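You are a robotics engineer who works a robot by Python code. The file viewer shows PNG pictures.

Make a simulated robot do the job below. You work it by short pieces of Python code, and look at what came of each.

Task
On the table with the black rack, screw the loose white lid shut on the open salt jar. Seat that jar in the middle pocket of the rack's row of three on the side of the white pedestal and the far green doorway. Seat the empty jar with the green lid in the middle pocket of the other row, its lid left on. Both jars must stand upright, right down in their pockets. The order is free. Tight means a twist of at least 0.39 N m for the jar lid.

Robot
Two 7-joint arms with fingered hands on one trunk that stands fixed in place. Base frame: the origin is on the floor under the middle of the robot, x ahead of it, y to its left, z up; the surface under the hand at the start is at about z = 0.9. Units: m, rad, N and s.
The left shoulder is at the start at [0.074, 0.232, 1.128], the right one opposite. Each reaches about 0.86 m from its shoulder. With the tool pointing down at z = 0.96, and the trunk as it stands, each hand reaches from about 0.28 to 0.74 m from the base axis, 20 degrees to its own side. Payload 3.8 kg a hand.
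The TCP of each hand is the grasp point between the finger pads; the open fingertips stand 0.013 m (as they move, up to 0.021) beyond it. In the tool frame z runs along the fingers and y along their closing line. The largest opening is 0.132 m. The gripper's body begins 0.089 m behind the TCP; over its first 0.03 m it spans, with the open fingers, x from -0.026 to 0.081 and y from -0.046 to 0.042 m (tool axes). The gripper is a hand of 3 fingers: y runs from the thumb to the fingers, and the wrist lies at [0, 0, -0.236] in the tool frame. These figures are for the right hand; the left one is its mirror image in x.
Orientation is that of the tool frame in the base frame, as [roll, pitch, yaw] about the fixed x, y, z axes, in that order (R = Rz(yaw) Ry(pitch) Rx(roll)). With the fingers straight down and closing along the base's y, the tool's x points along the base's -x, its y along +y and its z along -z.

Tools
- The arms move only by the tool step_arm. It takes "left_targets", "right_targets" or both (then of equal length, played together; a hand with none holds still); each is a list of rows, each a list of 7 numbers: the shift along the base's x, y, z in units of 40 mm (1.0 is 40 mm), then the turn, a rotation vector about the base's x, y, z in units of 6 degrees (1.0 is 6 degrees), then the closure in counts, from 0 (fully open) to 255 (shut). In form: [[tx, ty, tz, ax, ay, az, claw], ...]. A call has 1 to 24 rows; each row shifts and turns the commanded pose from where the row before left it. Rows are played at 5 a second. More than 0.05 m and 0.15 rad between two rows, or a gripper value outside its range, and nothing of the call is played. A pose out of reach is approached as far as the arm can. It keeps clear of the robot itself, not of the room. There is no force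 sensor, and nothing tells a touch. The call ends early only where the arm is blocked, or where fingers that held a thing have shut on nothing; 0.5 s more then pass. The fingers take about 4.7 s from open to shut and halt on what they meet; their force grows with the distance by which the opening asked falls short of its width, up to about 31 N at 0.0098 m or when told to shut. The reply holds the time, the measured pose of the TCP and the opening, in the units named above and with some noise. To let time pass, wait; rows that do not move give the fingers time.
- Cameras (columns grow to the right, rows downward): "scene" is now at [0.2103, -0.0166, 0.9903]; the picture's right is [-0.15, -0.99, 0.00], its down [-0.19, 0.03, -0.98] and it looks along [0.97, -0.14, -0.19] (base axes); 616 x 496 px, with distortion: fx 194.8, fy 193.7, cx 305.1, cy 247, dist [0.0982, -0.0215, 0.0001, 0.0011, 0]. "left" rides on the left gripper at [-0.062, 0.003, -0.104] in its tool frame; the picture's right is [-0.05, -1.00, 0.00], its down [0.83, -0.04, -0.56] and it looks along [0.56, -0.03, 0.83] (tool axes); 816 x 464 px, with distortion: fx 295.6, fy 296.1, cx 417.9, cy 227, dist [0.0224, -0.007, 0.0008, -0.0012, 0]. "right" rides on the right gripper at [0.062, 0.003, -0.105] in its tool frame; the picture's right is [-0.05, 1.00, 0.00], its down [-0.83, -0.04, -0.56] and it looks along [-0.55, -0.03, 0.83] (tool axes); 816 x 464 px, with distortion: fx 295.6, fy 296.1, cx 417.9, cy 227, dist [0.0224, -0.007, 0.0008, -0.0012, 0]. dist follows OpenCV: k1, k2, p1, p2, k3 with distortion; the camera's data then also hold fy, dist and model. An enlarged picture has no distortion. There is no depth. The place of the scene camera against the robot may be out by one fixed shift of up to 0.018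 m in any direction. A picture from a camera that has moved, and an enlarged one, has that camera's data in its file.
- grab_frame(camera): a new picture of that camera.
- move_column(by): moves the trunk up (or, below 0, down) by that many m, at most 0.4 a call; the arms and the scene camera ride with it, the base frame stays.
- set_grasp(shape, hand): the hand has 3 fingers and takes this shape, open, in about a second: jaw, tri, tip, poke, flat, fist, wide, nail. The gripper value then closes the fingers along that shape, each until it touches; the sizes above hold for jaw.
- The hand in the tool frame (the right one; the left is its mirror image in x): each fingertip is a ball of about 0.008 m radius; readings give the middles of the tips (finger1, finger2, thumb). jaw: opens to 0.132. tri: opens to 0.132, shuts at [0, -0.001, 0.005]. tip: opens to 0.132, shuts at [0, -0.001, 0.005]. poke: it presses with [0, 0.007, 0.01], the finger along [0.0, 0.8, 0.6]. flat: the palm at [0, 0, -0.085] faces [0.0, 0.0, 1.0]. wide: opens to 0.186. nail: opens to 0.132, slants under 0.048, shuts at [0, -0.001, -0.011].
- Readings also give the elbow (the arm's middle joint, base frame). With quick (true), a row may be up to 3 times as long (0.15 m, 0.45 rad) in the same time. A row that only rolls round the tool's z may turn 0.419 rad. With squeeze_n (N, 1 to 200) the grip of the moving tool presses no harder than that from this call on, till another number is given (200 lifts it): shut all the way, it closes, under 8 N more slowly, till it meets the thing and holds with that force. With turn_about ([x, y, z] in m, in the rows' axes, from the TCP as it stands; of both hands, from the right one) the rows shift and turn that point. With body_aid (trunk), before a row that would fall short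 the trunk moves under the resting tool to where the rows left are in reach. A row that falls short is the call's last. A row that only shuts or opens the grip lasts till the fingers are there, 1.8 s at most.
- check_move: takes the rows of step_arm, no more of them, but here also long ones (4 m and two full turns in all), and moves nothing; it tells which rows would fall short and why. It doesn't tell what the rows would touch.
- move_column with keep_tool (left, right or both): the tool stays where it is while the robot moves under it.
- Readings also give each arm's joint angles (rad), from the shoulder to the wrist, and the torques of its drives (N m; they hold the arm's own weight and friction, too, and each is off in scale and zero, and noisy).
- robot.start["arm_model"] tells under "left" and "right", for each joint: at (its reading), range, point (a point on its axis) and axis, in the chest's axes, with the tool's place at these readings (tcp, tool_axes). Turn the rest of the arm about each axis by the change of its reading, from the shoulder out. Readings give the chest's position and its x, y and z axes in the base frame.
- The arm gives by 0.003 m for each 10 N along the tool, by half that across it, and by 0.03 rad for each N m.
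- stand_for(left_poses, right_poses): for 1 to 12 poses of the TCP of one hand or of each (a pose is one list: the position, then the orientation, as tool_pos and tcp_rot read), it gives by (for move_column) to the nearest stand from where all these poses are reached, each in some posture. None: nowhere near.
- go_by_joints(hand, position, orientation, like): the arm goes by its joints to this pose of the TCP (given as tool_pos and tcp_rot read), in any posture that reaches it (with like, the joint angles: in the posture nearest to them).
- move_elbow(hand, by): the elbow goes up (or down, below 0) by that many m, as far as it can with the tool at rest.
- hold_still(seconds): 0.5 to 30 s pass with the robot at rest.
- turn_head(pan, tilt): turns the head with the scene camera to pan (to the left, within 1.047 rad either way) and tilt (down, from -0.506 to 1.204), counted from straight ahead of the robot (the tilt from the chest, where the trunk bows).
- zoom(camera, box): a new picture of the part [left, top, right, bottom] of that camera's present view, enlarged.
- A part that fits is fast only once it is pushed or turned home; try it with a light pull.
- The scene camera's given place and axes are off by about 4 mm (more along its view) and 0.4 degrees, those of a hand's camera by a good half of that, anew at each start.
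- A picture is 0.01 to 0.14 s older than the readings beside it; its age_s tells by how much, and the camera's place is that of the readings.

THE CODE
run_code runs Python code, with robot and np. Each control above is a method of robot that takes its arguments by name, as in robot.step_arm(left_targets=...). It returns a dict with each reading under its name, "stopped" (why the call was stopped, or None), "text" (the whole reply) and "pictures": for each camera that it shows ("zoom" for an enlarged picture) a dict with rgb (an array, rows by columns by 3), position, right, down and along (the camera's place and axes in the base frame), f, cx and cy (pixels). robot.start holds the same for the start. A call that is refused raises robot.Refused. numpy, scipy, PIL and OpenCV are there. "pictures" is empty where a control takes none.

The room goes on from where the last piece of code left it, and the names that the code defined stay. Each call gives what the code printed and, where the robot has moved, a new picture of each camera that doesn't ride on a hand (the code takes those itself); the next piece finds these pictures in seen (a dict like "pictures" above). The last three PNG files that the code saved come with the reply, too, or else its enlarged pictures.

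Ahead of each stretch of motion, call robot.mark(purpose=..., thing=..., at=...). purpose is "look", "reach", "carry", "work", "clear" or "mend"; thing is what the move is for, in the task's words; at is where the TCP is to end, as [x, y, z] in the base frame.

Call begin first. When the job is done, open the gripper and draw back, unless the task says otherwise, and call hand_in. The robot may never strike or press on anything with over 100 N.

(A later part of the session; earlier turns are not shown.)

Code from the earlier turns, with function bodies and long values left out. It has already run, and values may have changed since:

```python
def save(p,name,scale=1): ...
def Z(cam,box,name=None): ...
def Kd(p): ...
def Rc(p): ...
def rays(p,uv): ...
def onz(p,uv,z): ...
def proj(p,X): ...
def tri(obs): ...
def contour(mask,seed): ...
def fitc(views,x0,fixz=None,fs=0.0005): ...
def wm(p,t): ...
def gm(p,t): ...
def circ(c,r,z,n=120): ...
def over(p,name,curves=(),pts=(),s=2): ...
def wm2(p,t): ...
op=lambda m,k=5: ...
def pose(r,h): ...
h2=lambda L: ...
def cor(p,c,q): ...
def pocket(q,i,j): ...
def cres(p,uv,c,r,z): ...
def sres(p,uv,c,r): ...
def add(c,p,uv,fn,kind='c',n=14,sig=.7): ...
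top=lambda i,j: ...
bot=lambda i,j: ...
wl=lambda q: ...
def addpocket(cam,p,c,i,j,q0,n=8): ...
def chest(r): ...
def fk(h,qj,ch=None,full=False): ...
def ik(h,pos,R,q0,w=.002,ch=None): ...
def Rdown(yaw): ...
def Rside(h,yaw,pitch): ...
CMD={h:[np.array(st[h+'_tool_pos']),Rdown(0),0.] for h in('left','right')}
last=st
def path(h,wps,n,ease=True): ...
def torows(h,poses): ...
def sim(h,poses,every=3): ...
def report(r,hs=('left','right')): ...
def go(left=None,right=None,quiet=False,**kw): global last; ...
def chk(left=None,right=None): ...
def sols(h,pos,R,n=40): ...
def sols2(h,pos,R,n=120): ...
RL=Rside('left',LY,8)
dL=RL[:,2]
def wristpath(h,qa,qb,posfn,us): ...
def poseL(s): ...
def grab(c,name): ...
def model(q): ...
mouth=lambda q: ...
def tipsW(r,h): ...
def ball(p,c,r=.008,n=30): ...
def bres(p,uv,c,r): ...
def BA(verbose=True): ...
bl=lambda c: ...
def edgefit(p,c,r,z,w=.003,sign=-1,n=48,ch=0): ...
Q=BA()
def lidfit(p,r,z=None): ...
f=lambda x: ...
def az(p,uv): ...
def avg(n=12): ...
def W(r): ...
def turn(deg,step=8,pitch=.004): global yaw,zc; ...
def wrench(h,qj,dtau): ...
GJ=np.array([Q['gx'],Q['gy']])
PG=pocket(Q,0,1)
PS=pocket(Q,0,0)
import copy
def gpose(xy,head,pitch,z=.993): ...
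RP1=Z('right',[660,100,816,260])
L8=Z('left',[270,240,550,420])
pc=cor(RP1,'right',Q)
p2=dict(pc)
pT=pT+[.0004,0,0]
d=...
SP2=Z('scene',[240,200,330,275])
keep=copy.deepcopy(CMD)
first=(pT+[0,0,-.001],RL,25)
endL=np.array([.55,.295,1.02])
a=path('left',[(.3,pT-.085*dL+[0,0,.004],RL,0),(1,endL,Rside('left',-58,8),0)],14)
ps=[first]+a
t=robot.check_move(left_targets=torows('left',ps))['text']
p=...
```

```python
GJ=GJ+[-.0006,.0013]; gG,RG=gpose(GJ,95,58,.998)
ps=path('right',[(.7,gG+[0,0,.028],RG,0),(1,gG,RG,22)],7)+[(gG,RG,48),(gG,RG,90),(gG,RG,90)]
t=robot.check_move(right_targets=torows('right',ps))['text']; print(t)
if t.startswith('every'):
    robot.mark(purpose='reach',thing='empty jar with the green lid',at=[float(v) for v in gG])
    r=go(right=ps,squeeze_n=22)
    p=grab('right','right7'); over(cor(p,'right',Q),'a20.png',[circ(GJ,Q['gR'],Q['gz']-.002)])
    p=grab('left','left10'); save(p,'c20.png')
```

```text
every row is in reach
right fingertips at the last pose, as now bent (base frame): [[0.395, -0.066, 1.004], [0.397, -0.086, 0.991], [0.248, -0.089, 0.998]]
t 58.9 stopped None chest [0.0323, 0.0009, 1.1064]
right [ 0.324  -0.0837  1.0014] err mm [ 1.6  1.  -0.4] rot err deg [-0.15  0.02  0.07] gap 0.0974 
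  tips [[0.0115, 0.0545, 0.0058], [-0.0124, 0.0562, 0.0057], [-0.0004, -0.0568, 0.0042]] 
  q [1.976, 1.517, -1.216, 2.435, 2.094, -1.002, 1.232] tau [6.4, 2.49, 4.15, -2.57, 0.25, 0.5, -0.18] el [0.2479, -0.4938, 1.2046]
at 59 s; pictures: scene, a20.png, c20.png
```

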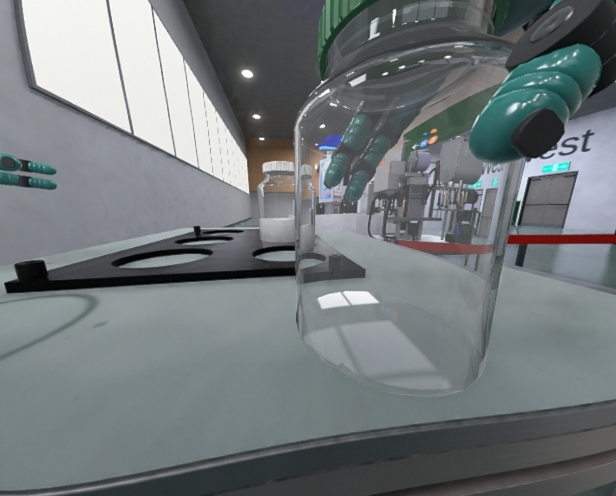

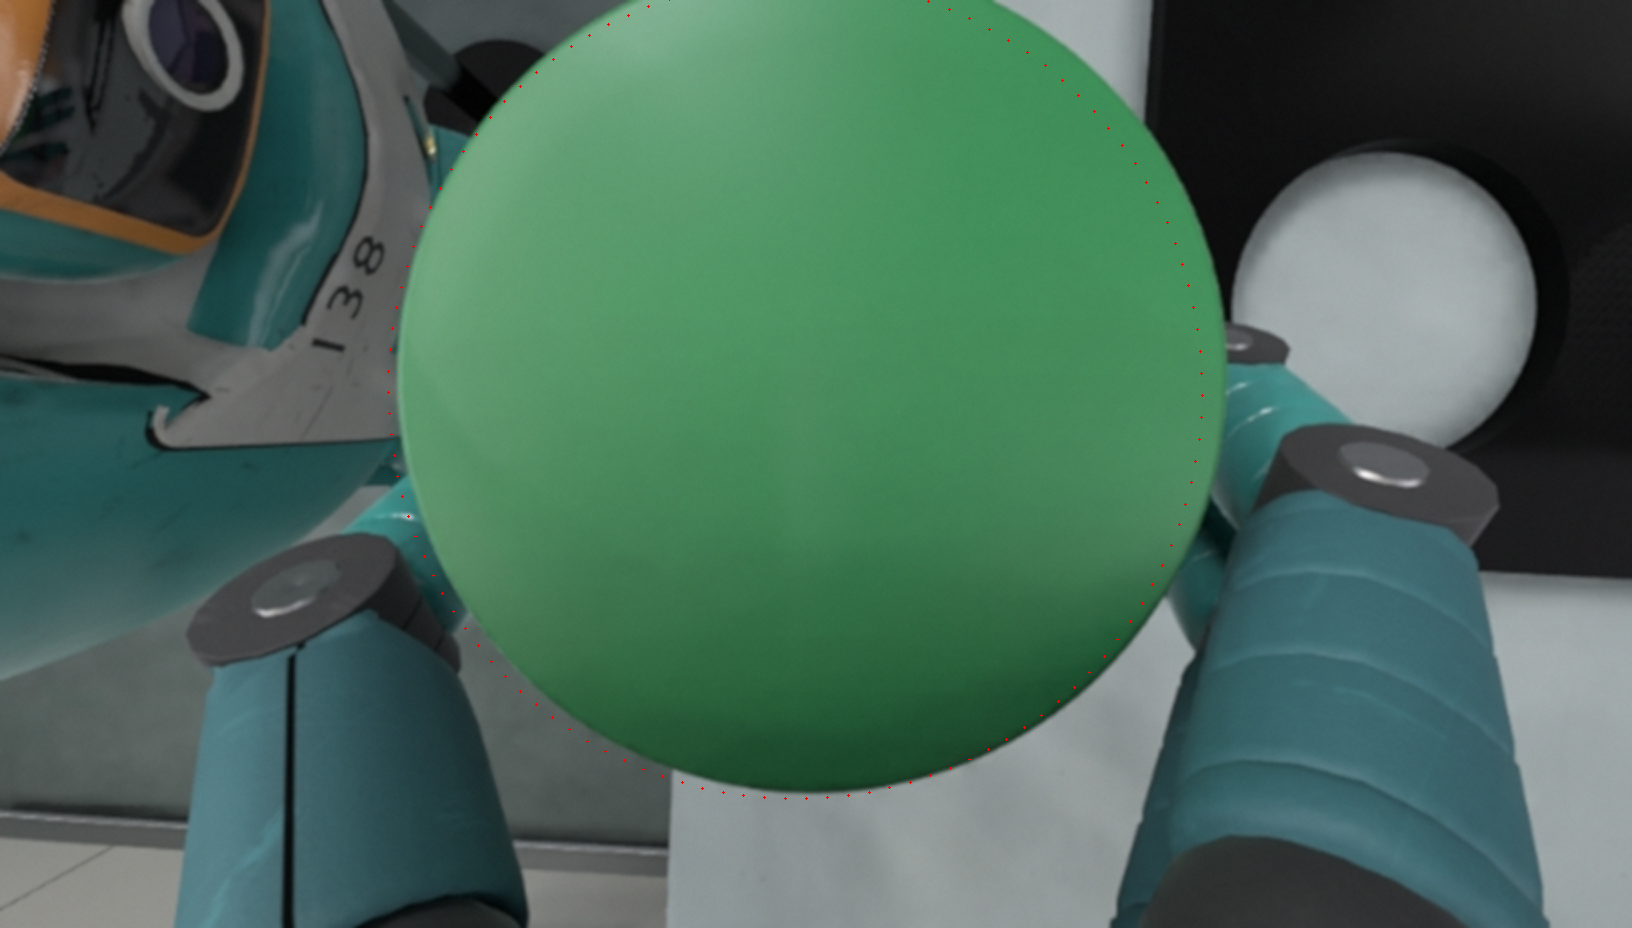

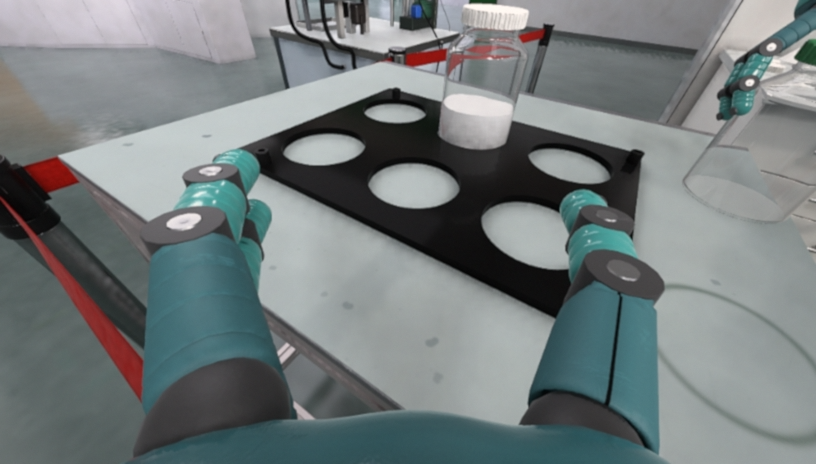

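```python
def gp(xy,head,dz): 
    p,R=gpose(xy,head,58,.998+dz); return p,R,90
ps=path('right',[(.14,*gp(GJ+[.004,.006],95,.036)),(.52,*gp([.47,.085],66,.048)),(.86,*gp(PG-[.014,0],37,.03)),(1,*gp(PG,35,.019))],22)
sim('right',ps)
t=robot.check_move(right_targets=torows('right',ps))['text']; print(t)
if t.startswith('every'):
    robot.mark(purpose='carry',thing='empty jar with the green lid',at=[float(v) for v in gp(PG,35,0)[0]])
    r=go(right=ps)
    def show(tag):
        global LG,SG
        cyl=[circ(PG,Q['pr'],Q['zt']+Q['th']),circ(PG,Q['sR'],.928),circ(PG,Q['sR'],1.0)]
        LG=Z('left',[300,40,540,220]); SG=Z('scene',[150,155,260,255])
        pc=cor(LG,'left',Q); pc['rgb']=(255*(pc['rgb']/255.)**.7).astype(np.uint8); over(pc,'a%s.png'%tag,cyl)
        over(cor(SG,'scene',Q),'b%s.png'%tag,cyl)
    show(21); save(grab('right','right8'),'c21.png')
```

```text
right max step 0.041887464400567107 0.08679208354373173
2 [ 0.324 -0.082  1.028] [ 2.03  1.52 -1.18  2.4   2.17 -1.05  1.23] 0.0 el [ 0.25 -0.49  1.21] wr [ 0.33 -0.21  1.23]
5 [ 0.339 -0.06   1.042] [ 2.1   1.44 -1.19  2.36  2.11 -1.04  1.42] 0.0 el [ 0.27 -0.48  1.22] wr [ 0.34 -0.19  1.24]
8 [0.404 0.026 1.048] [ 2.22  1.11 -1.31  2.14  1.87 -1.02  1.79] 0.0 el [ 0.33 -0.39  1.24] wr [ 0.37 -0.1   1.25]
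11 [0.488 0.09  1.049] [ 2.28  0.85 -1.4   1.81  1.75 -1.03  1.99] 0.0 el [ 0.37 -0.31  1.25] wr [ 0.43 -0.02  1.25]
14 [0.586 0.117 1.041] [ 2.28  0.65 -1.47  1.41  1.7  -1.05  2.04] 0.0 el [ 0.38 -0.25  1.23] wr [0.5  0.02 1.24]
17 [0.638 0.125 1.031] [ 2.29  0.51 -1.52  1.17  1.66 -1.07  2.13] 0.0 el [ 0.38 -0.21  1.22] wr [0.54 0.05 1.23]
20 [0.649 0.125 1.023] [ 2.27  0.48 -1.53  1.11  1.66 -1.06  2.12] 0.0 el [ 0.38 -0.2   1.22] wr [0.55 0.05 1.22]
21 [0.65  0.125 1.021] [ 2.27  0.48 -1.53  1.11  1.66 -1.06  2.13] 0.0 el [ 0.39 -0.2   1.22] wr [0.55 0.05 1.22]
every row is in reach
right fingertips at the last pose, as now bent (base frame): [[0.692, 0.087, 1.022], [0.676, 0.075, 1.009], [0.62, 0.172, 1.016]]
t 63.6 stopped None chest [0.0322, -0.0008, 1.1063]
right [0.6511 0.1246 1.0209] err mm [ 1.4 -0.1  0.1] rot err deg [-0.09 -0.1   0.22] gap 0.0969 
  tips [[0.0115, 0.0545, 0.0058], [-0.0124, 0.0562, 0.0057], [-0.0004, -0.0568, 0.0042]] 
  q [2.274, 0.48, -1.525, 1.105, 1.655, -1.063, 2.121] tau [15.29, 9.13, 5.78, -2.63, -0.29, 0.96, -0.09] el [0.386, -0.198, 1.2164]
at 64 s; pictures: scene, a21.png, b21.png, c21.png
```

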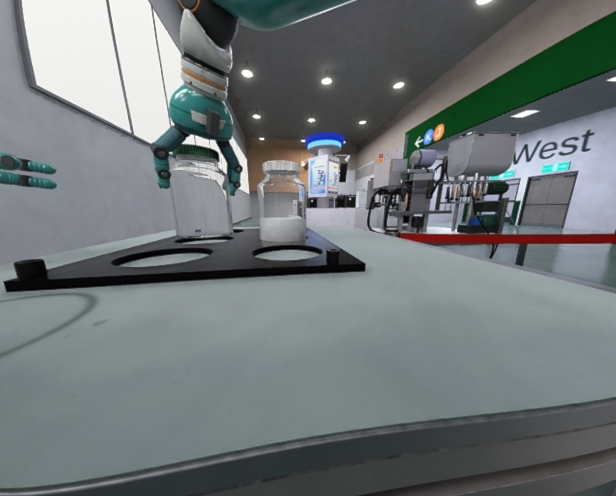

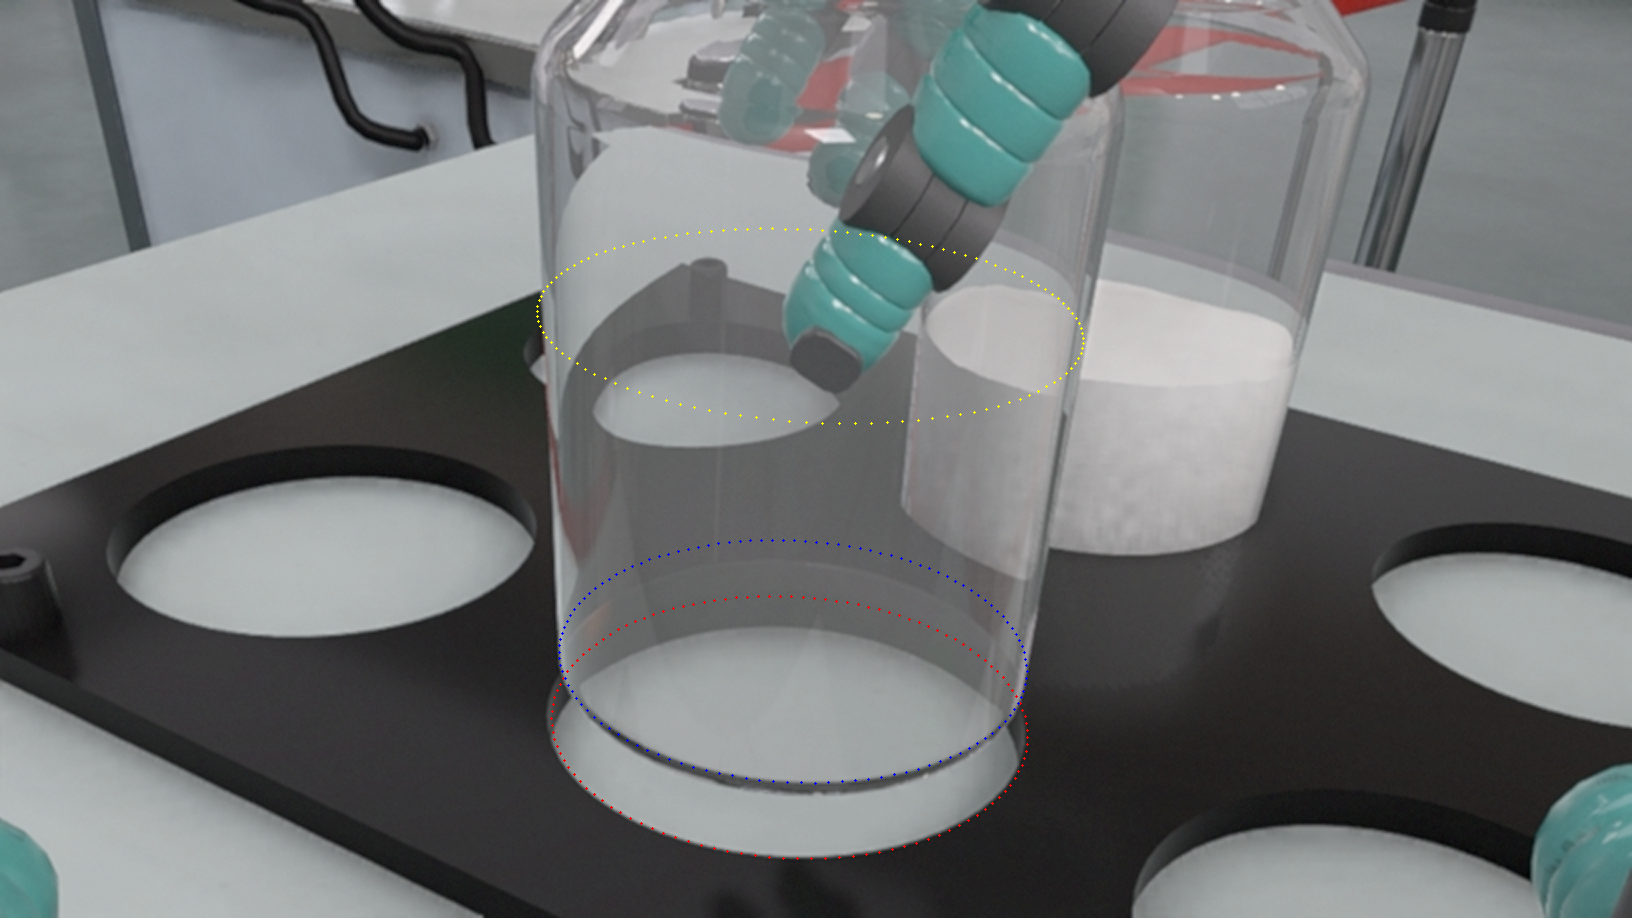

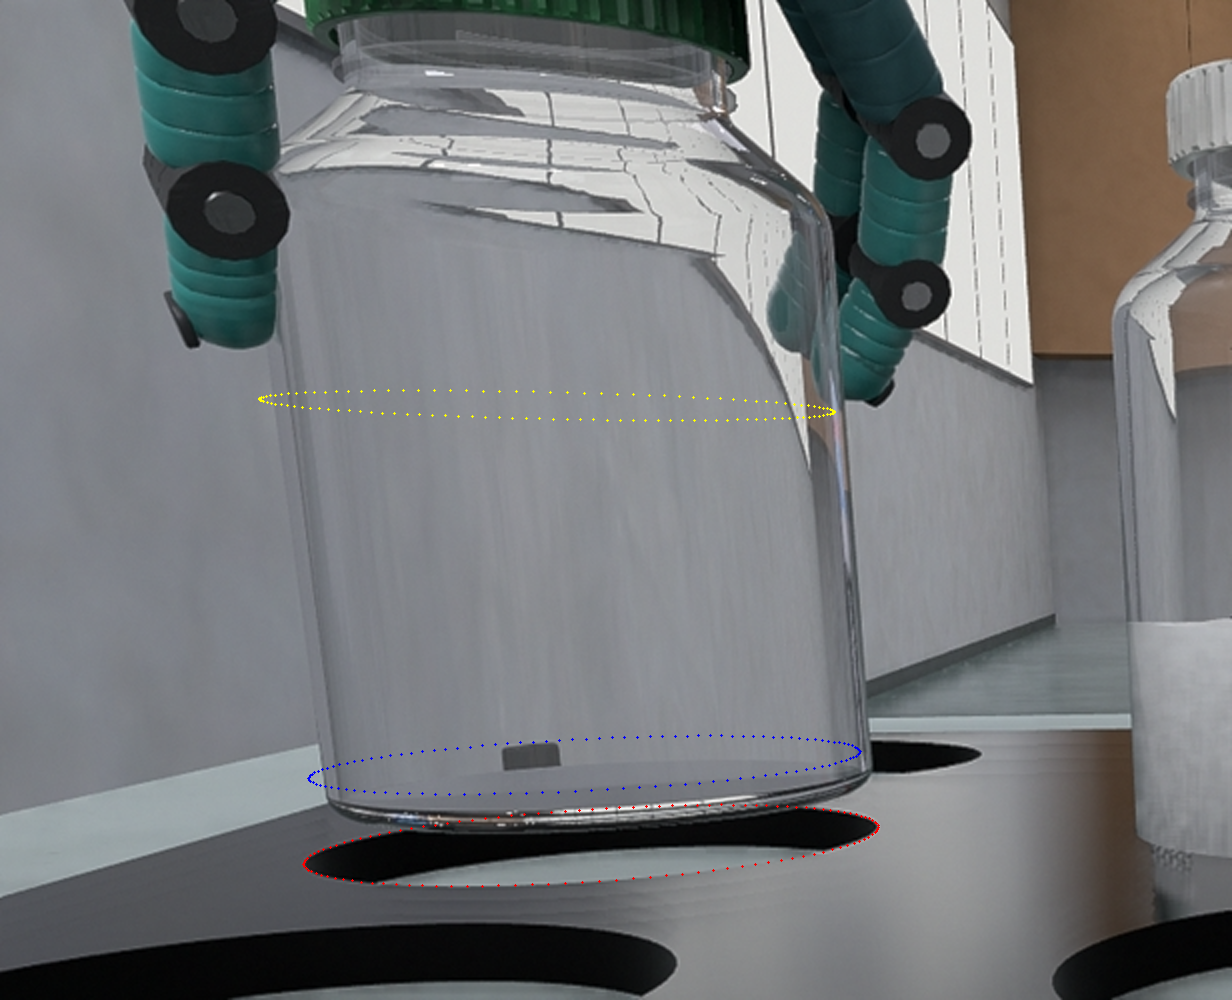

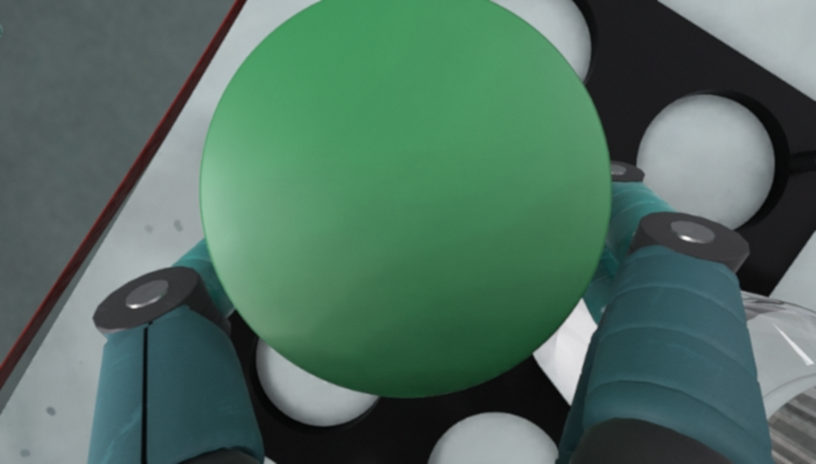

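```python
PG2=PG+[-.0006,.0022]; tau_free=np.array(last['right_joint torques'])
r=go(right=[gp(PG+(PG2-PG)*.7,35,.0165)]+[gp(PG2,35,d) for d in(.013,.009,.005,.001,-.0015)]); print(W(r))
d=-.0015
while W(last)[2]>-3.5 and d>-.004:
    d-=.0012; r=go(right=[gp(PG2,35,d)]); print(W(r))
show(22)
```

```text
t 65.3 stopped None chest [0.032, -0.0008, 1.1064]
right [0.6477 0.1267 1.0022] err mm [-1.4 -0.2  1.9] rot err deg [-0.01 -0.04  0.28] gap 0.0969 
  tips [[0.0115, 0.0545, 0.0058], [-0.0124, 0.0562, 0.0057], [-0.0004, -0.0568, 0.0042]] 
  q [2.248, 0.473, -1.534, 1.122, 1.623, -1.037, 2.147] tau [13.81, 8.57, 5.3, -2.18, -0.13, 0.59, -0.18] el [0.3855, -0.1971, 1.2033]
[-0.7461 -0.6342 -1.8896  0.1044]
t 65.6 stopped None chest [0.0318, -0.0008, 1.1064]
right [0.6478 0.1262 1.0019] err mm [-1.3 -0.7  2.8] rot err deg [-0.05 -0.07  0.07] gap 0.0968 
  tips [[0.0115, 0.0545, 0.0058], [-0.0124, 0.0562, 0.0057], [-0.0004, -0.0568, 0.0042]] 
  q [2.246, 0.473, -1.534, 1.124, 1.623, -1.035, 2.147] tau [12.8, 6.43, 4.61, -2.49, -0.17, 0.54, -0.18] el [0.3885, -0.199, 1.2069]
[ 0.7157  0.8758 -4.7498  0.0977]
at 66 s; pictures: scene, a22.png, b22.png
```

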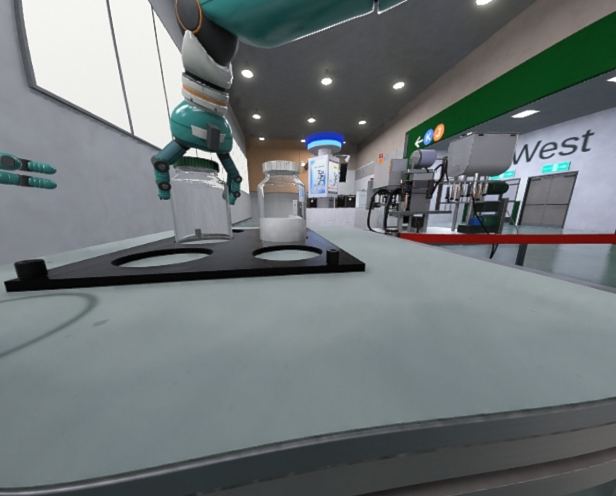

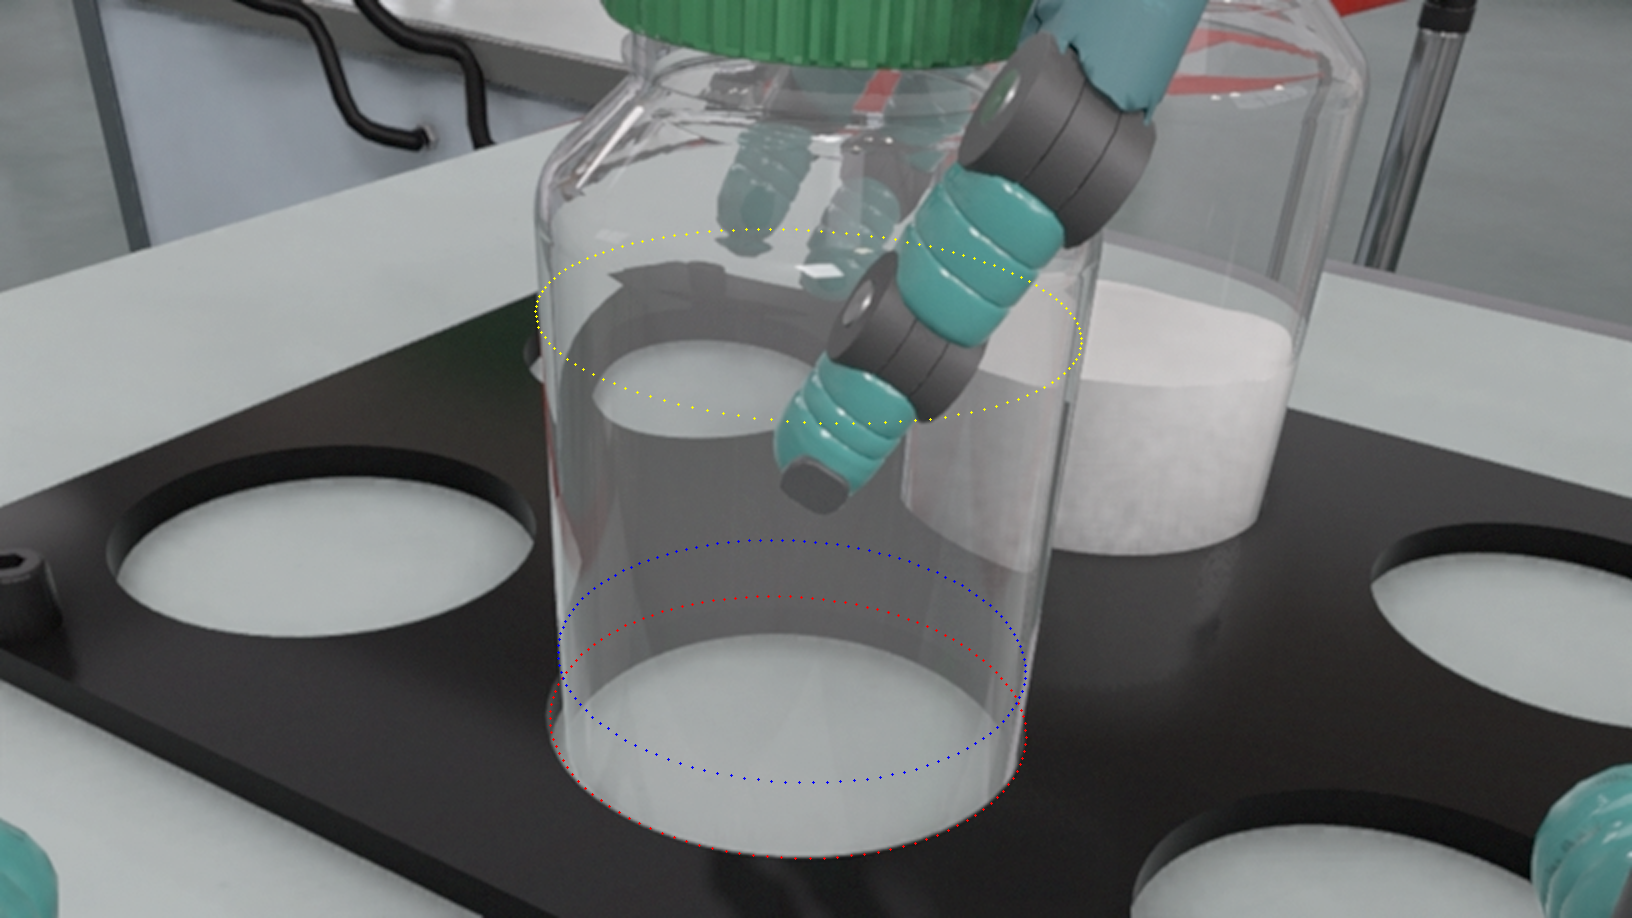

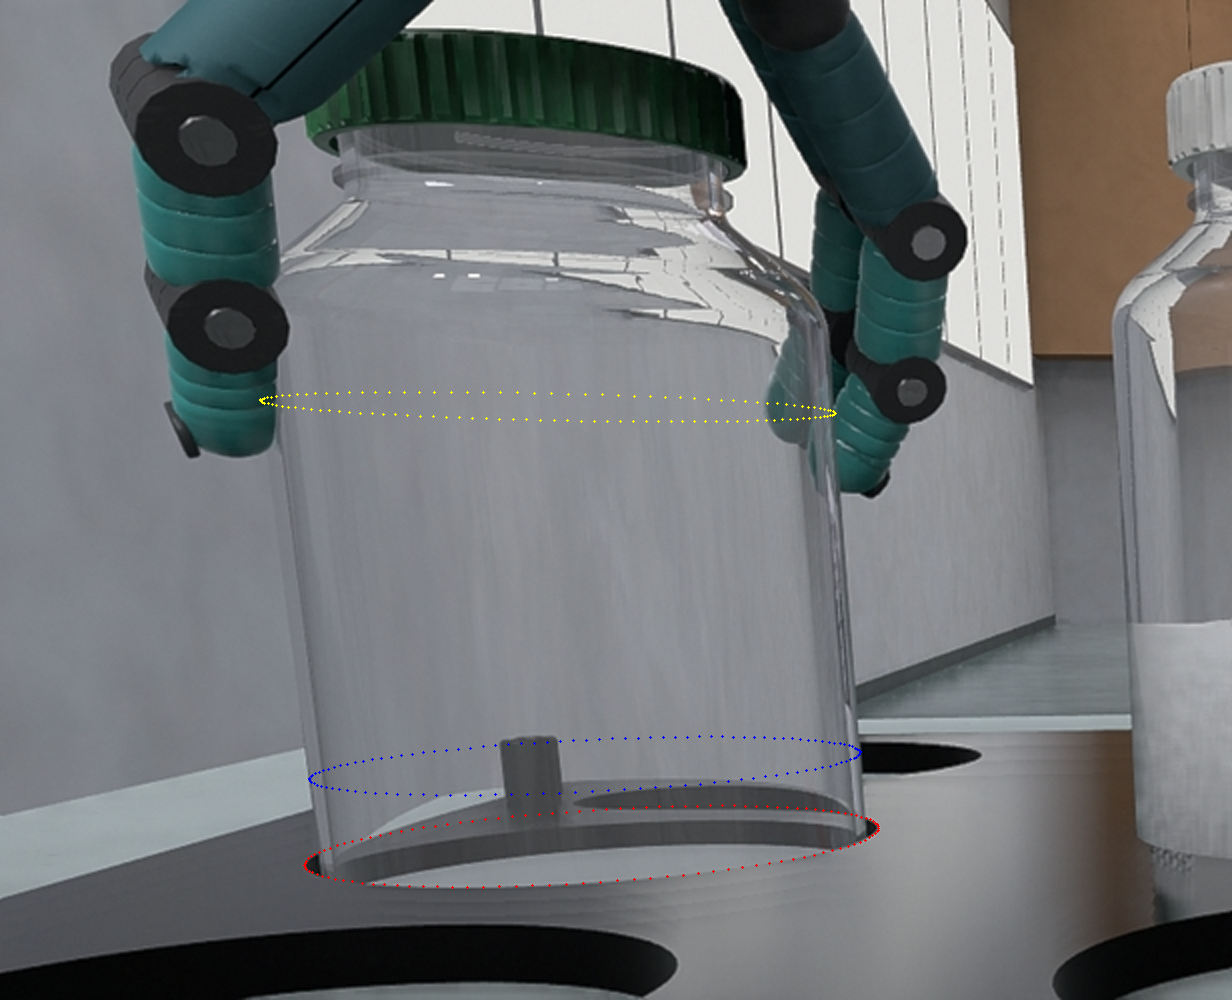

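```python
keep=copy.deepcopy(CMD)
p1,R1_,_=gp(PG2,35,-.001); first=(p1,R1_,22); CMD['right']=list(first)
endR=np.array([.52,.03,1.14])
a=path('right',[(.5,p1-.10*R1_[:,2],R1_,0),(1,endR,R1_,0)],10)
CMD.update(keep); ps=[first]+a
t=robot.check_move(right_targets=torows('right',ps))['text']; print(t)
if t.startswith('every'):
    robot.mark(purpose='clear',thing='empty jar with the green lid',at=[float(v) for v in endR])
    r=go(right=ps)
    SF=Z('scene',[155,140,325,275]); over(cor(SF,'scene',Q),'a23.png',[circ(PG,Q['gr'],1.0635),circ(PS,Q['gr'],1.0635)])
    save(grab('left','leftF'),'b23.png',2); save(grab('right','rightF'),'c23.png',2)
```

```text
every row is in reach
right fingertips at the last pose, as now bent (base frame): [[0.563, -0.007, 1.141], [0.547, -0.02, 1.129], [0.49, 0.078, 1.136]]
t 68.2 stopped None chest [0.0315, -0.0008, 1.1077]
right [0.5198 0.0301 1.1397] err mm [-0.2  0.1 -0.3] rot err deg [-0.03 -0.26  0.24] gap 0.1317 
  tips [[0.0126, 0.0738, 0.0049], [-0.0119, 0.074, 0.0051], [-0.0001, -0.0749, 0.0043]] 
  q [2.473, 0.93, -1.424, 1.74, 1.754, -1.244, 2.368] tau [10.26, 3.27, 4.93, -3.9, -0.08, 0.24, -0.19] el [0.333, -0.3264, 1.2998]
at 68 s; pictures: scene, a23.png, b23.png, c23.png
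```

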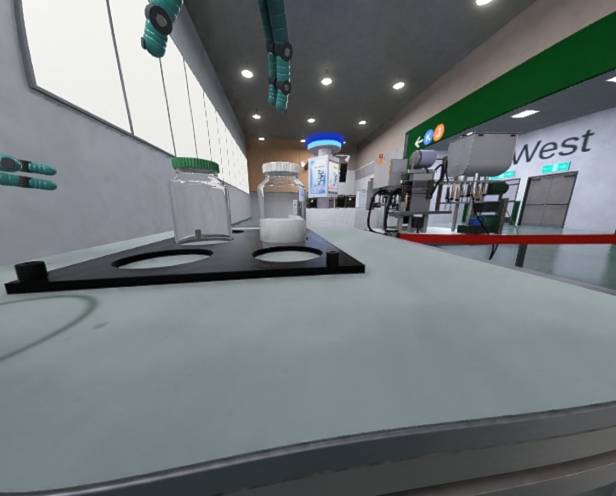

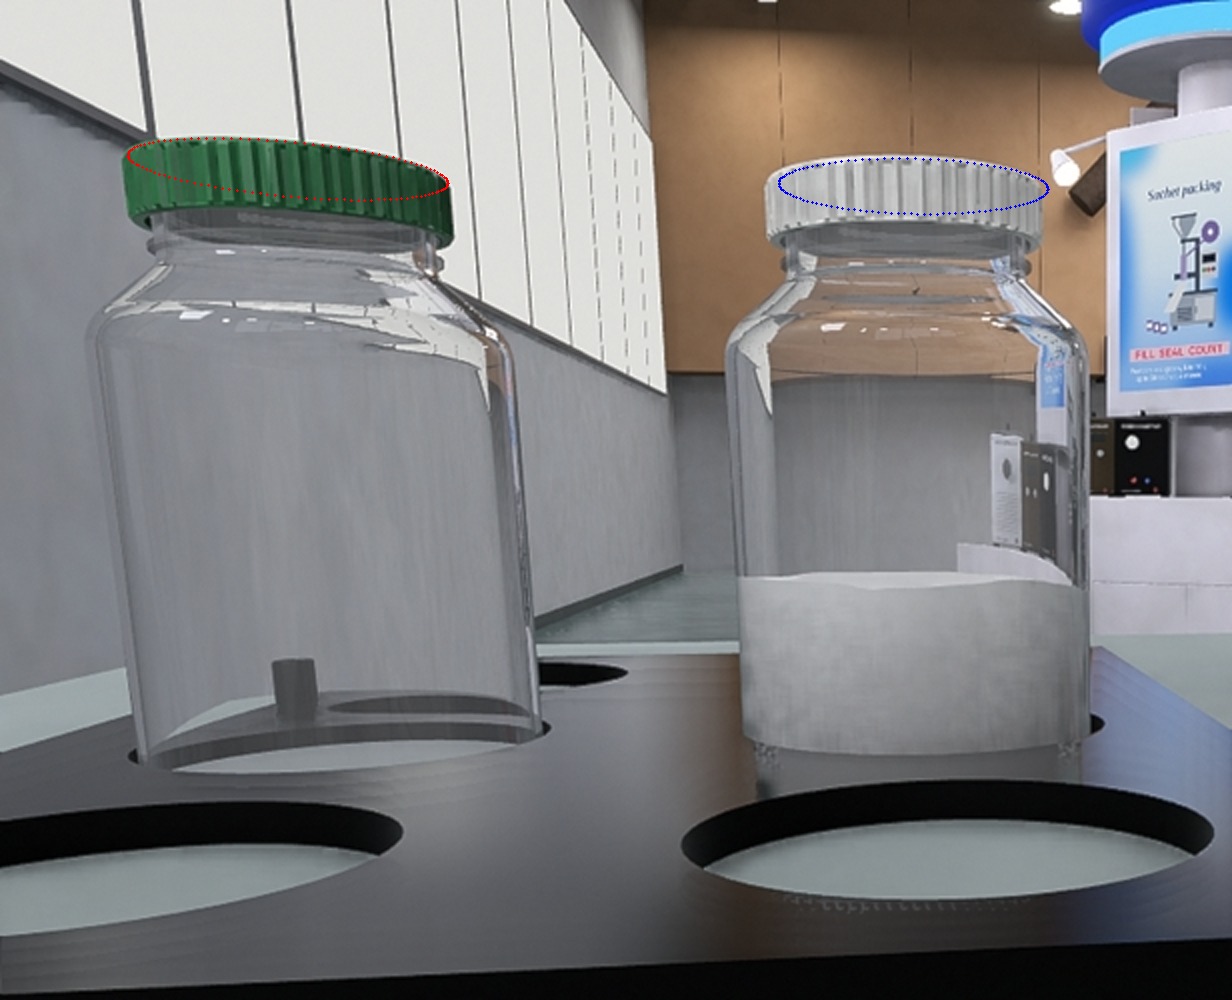

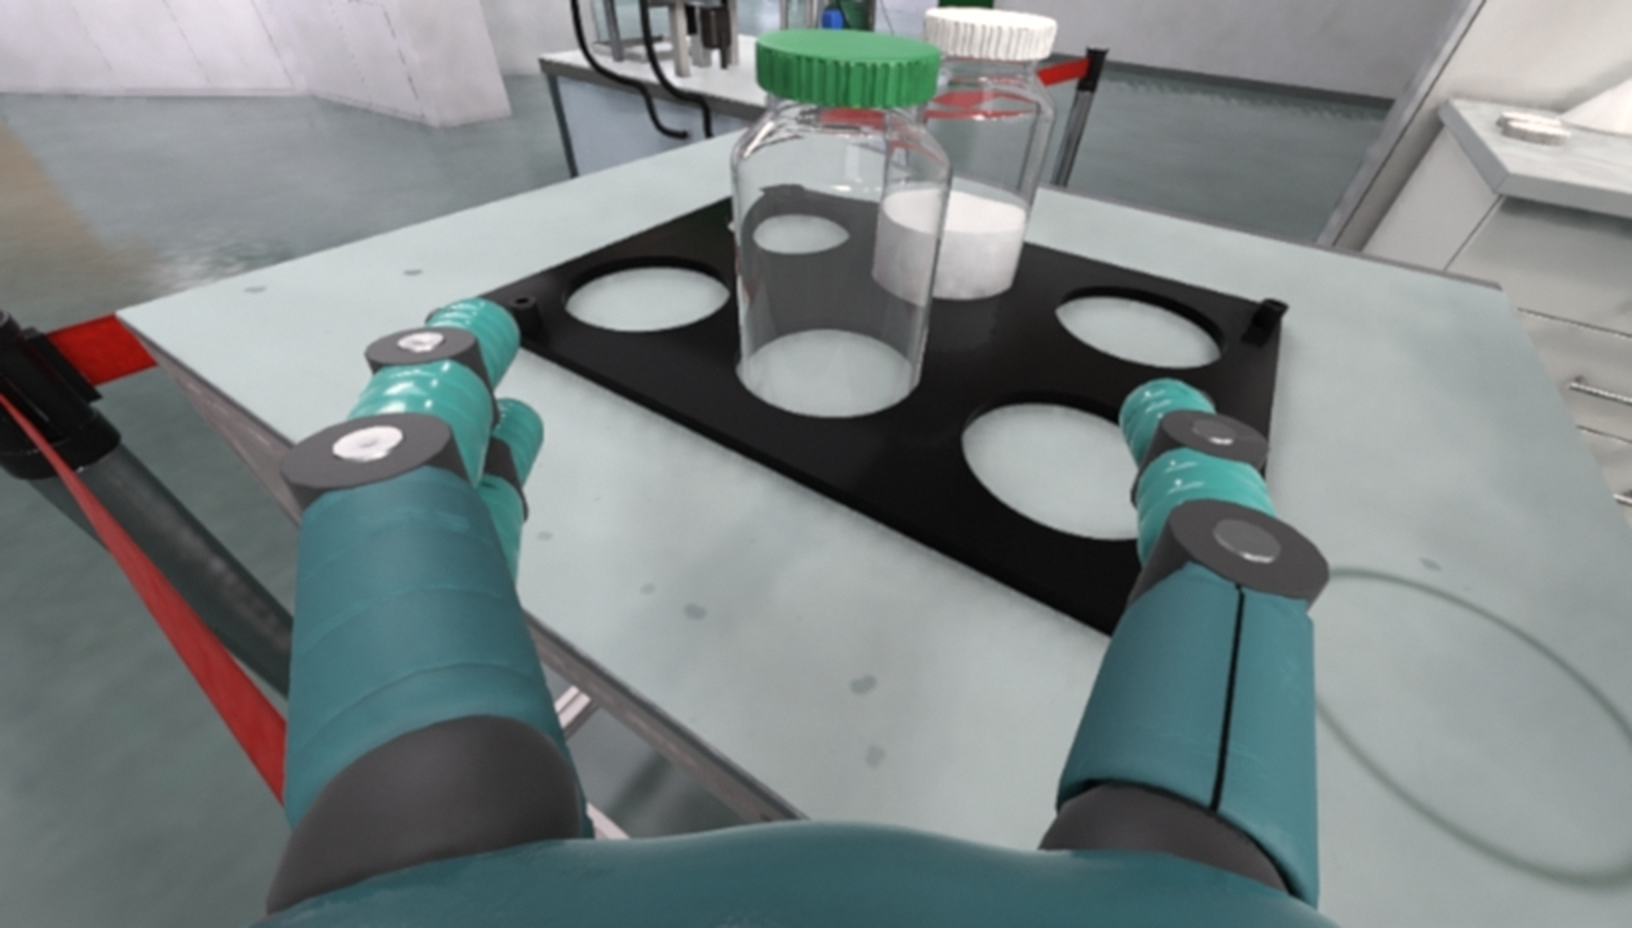

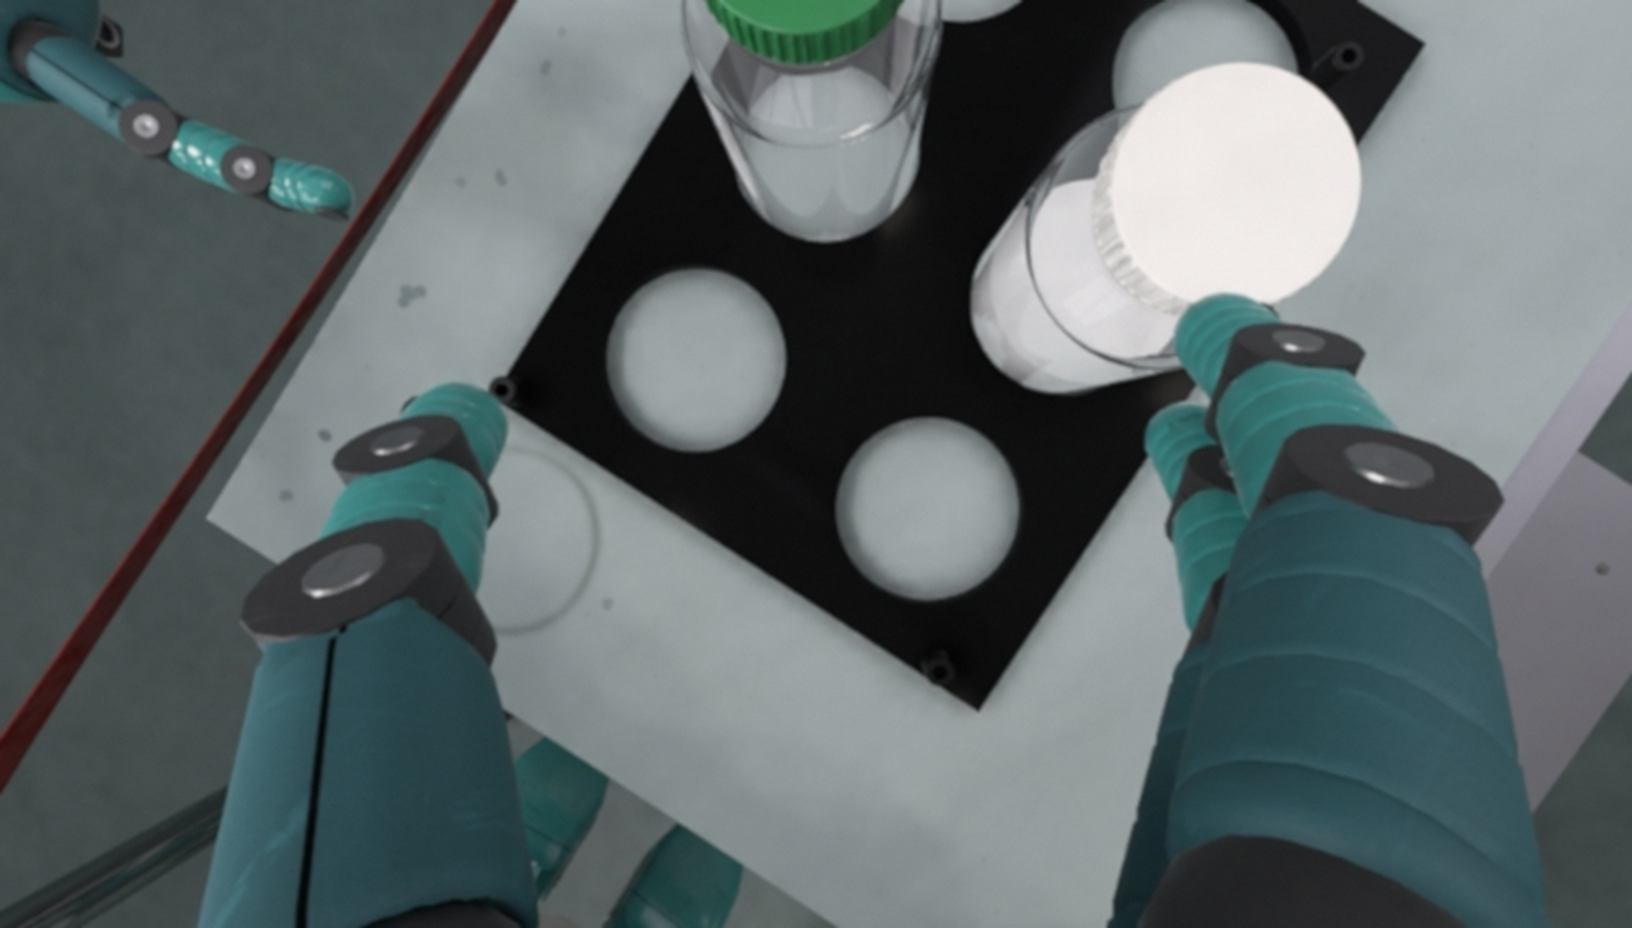

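```python
SF2=Z('scene',[235,155,330,250]); pc=cor(SF2,'scene',Q)
c=PS+[0,.0022]
over(pc,'a24.png',[circ(PS,Q['pr'],Q['zt']+Q['th']),circ(c,Q['sR'],.92),circ(c,Q['sR'],1.01),circ(c,Q['wr'],1.063)])
LF2=Z('left',[410,0,560,160]); pc=cor(LF2,'left',Q)
over(pc,'b24.png',[circ(PS,Q['pr'],Q['zt']+Q['th']),circ(c,Q['sR'],.92),circ(c,Q['sR'],1.01),circ(c,Q['wr'],1.063)])
```

```text
at 68 s; pictures: a24.png, b24.png
```

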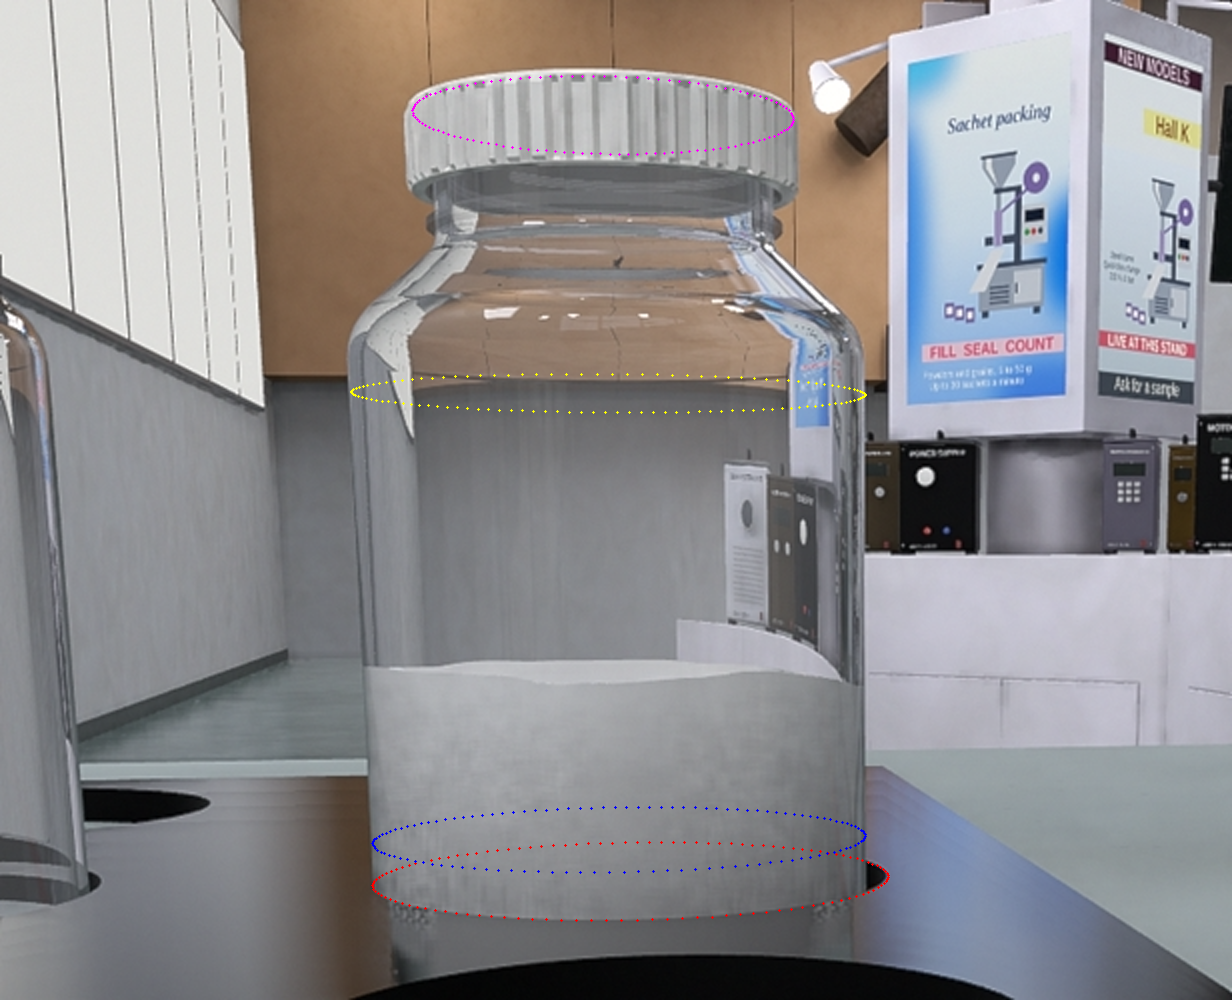

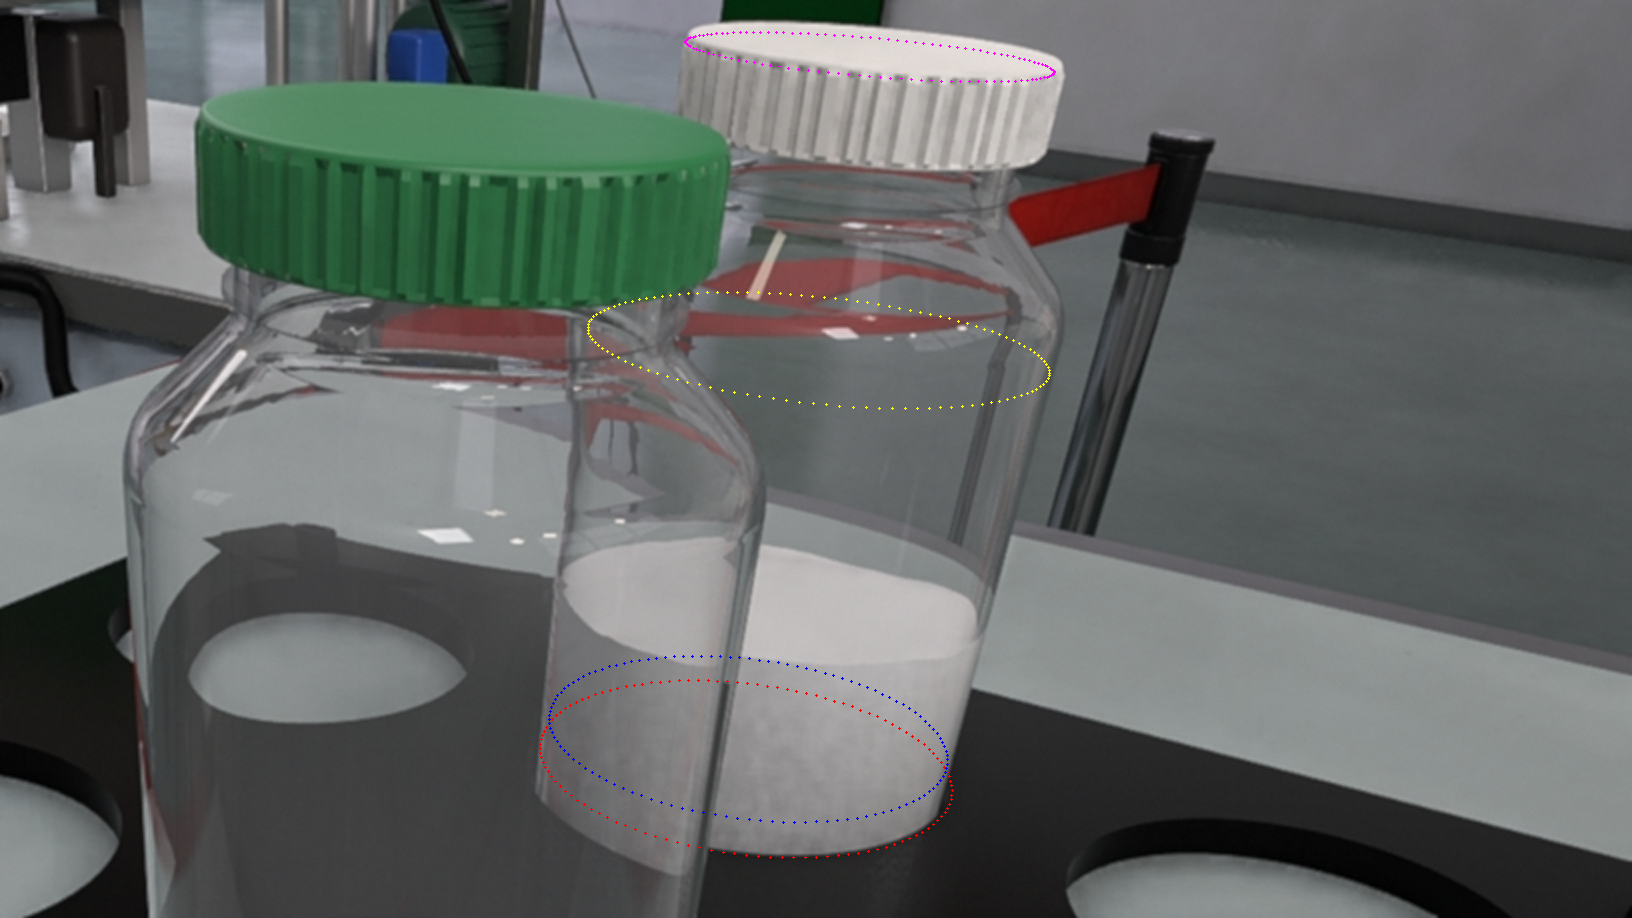

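Request:
hand_in()

```text
Handed in.
```

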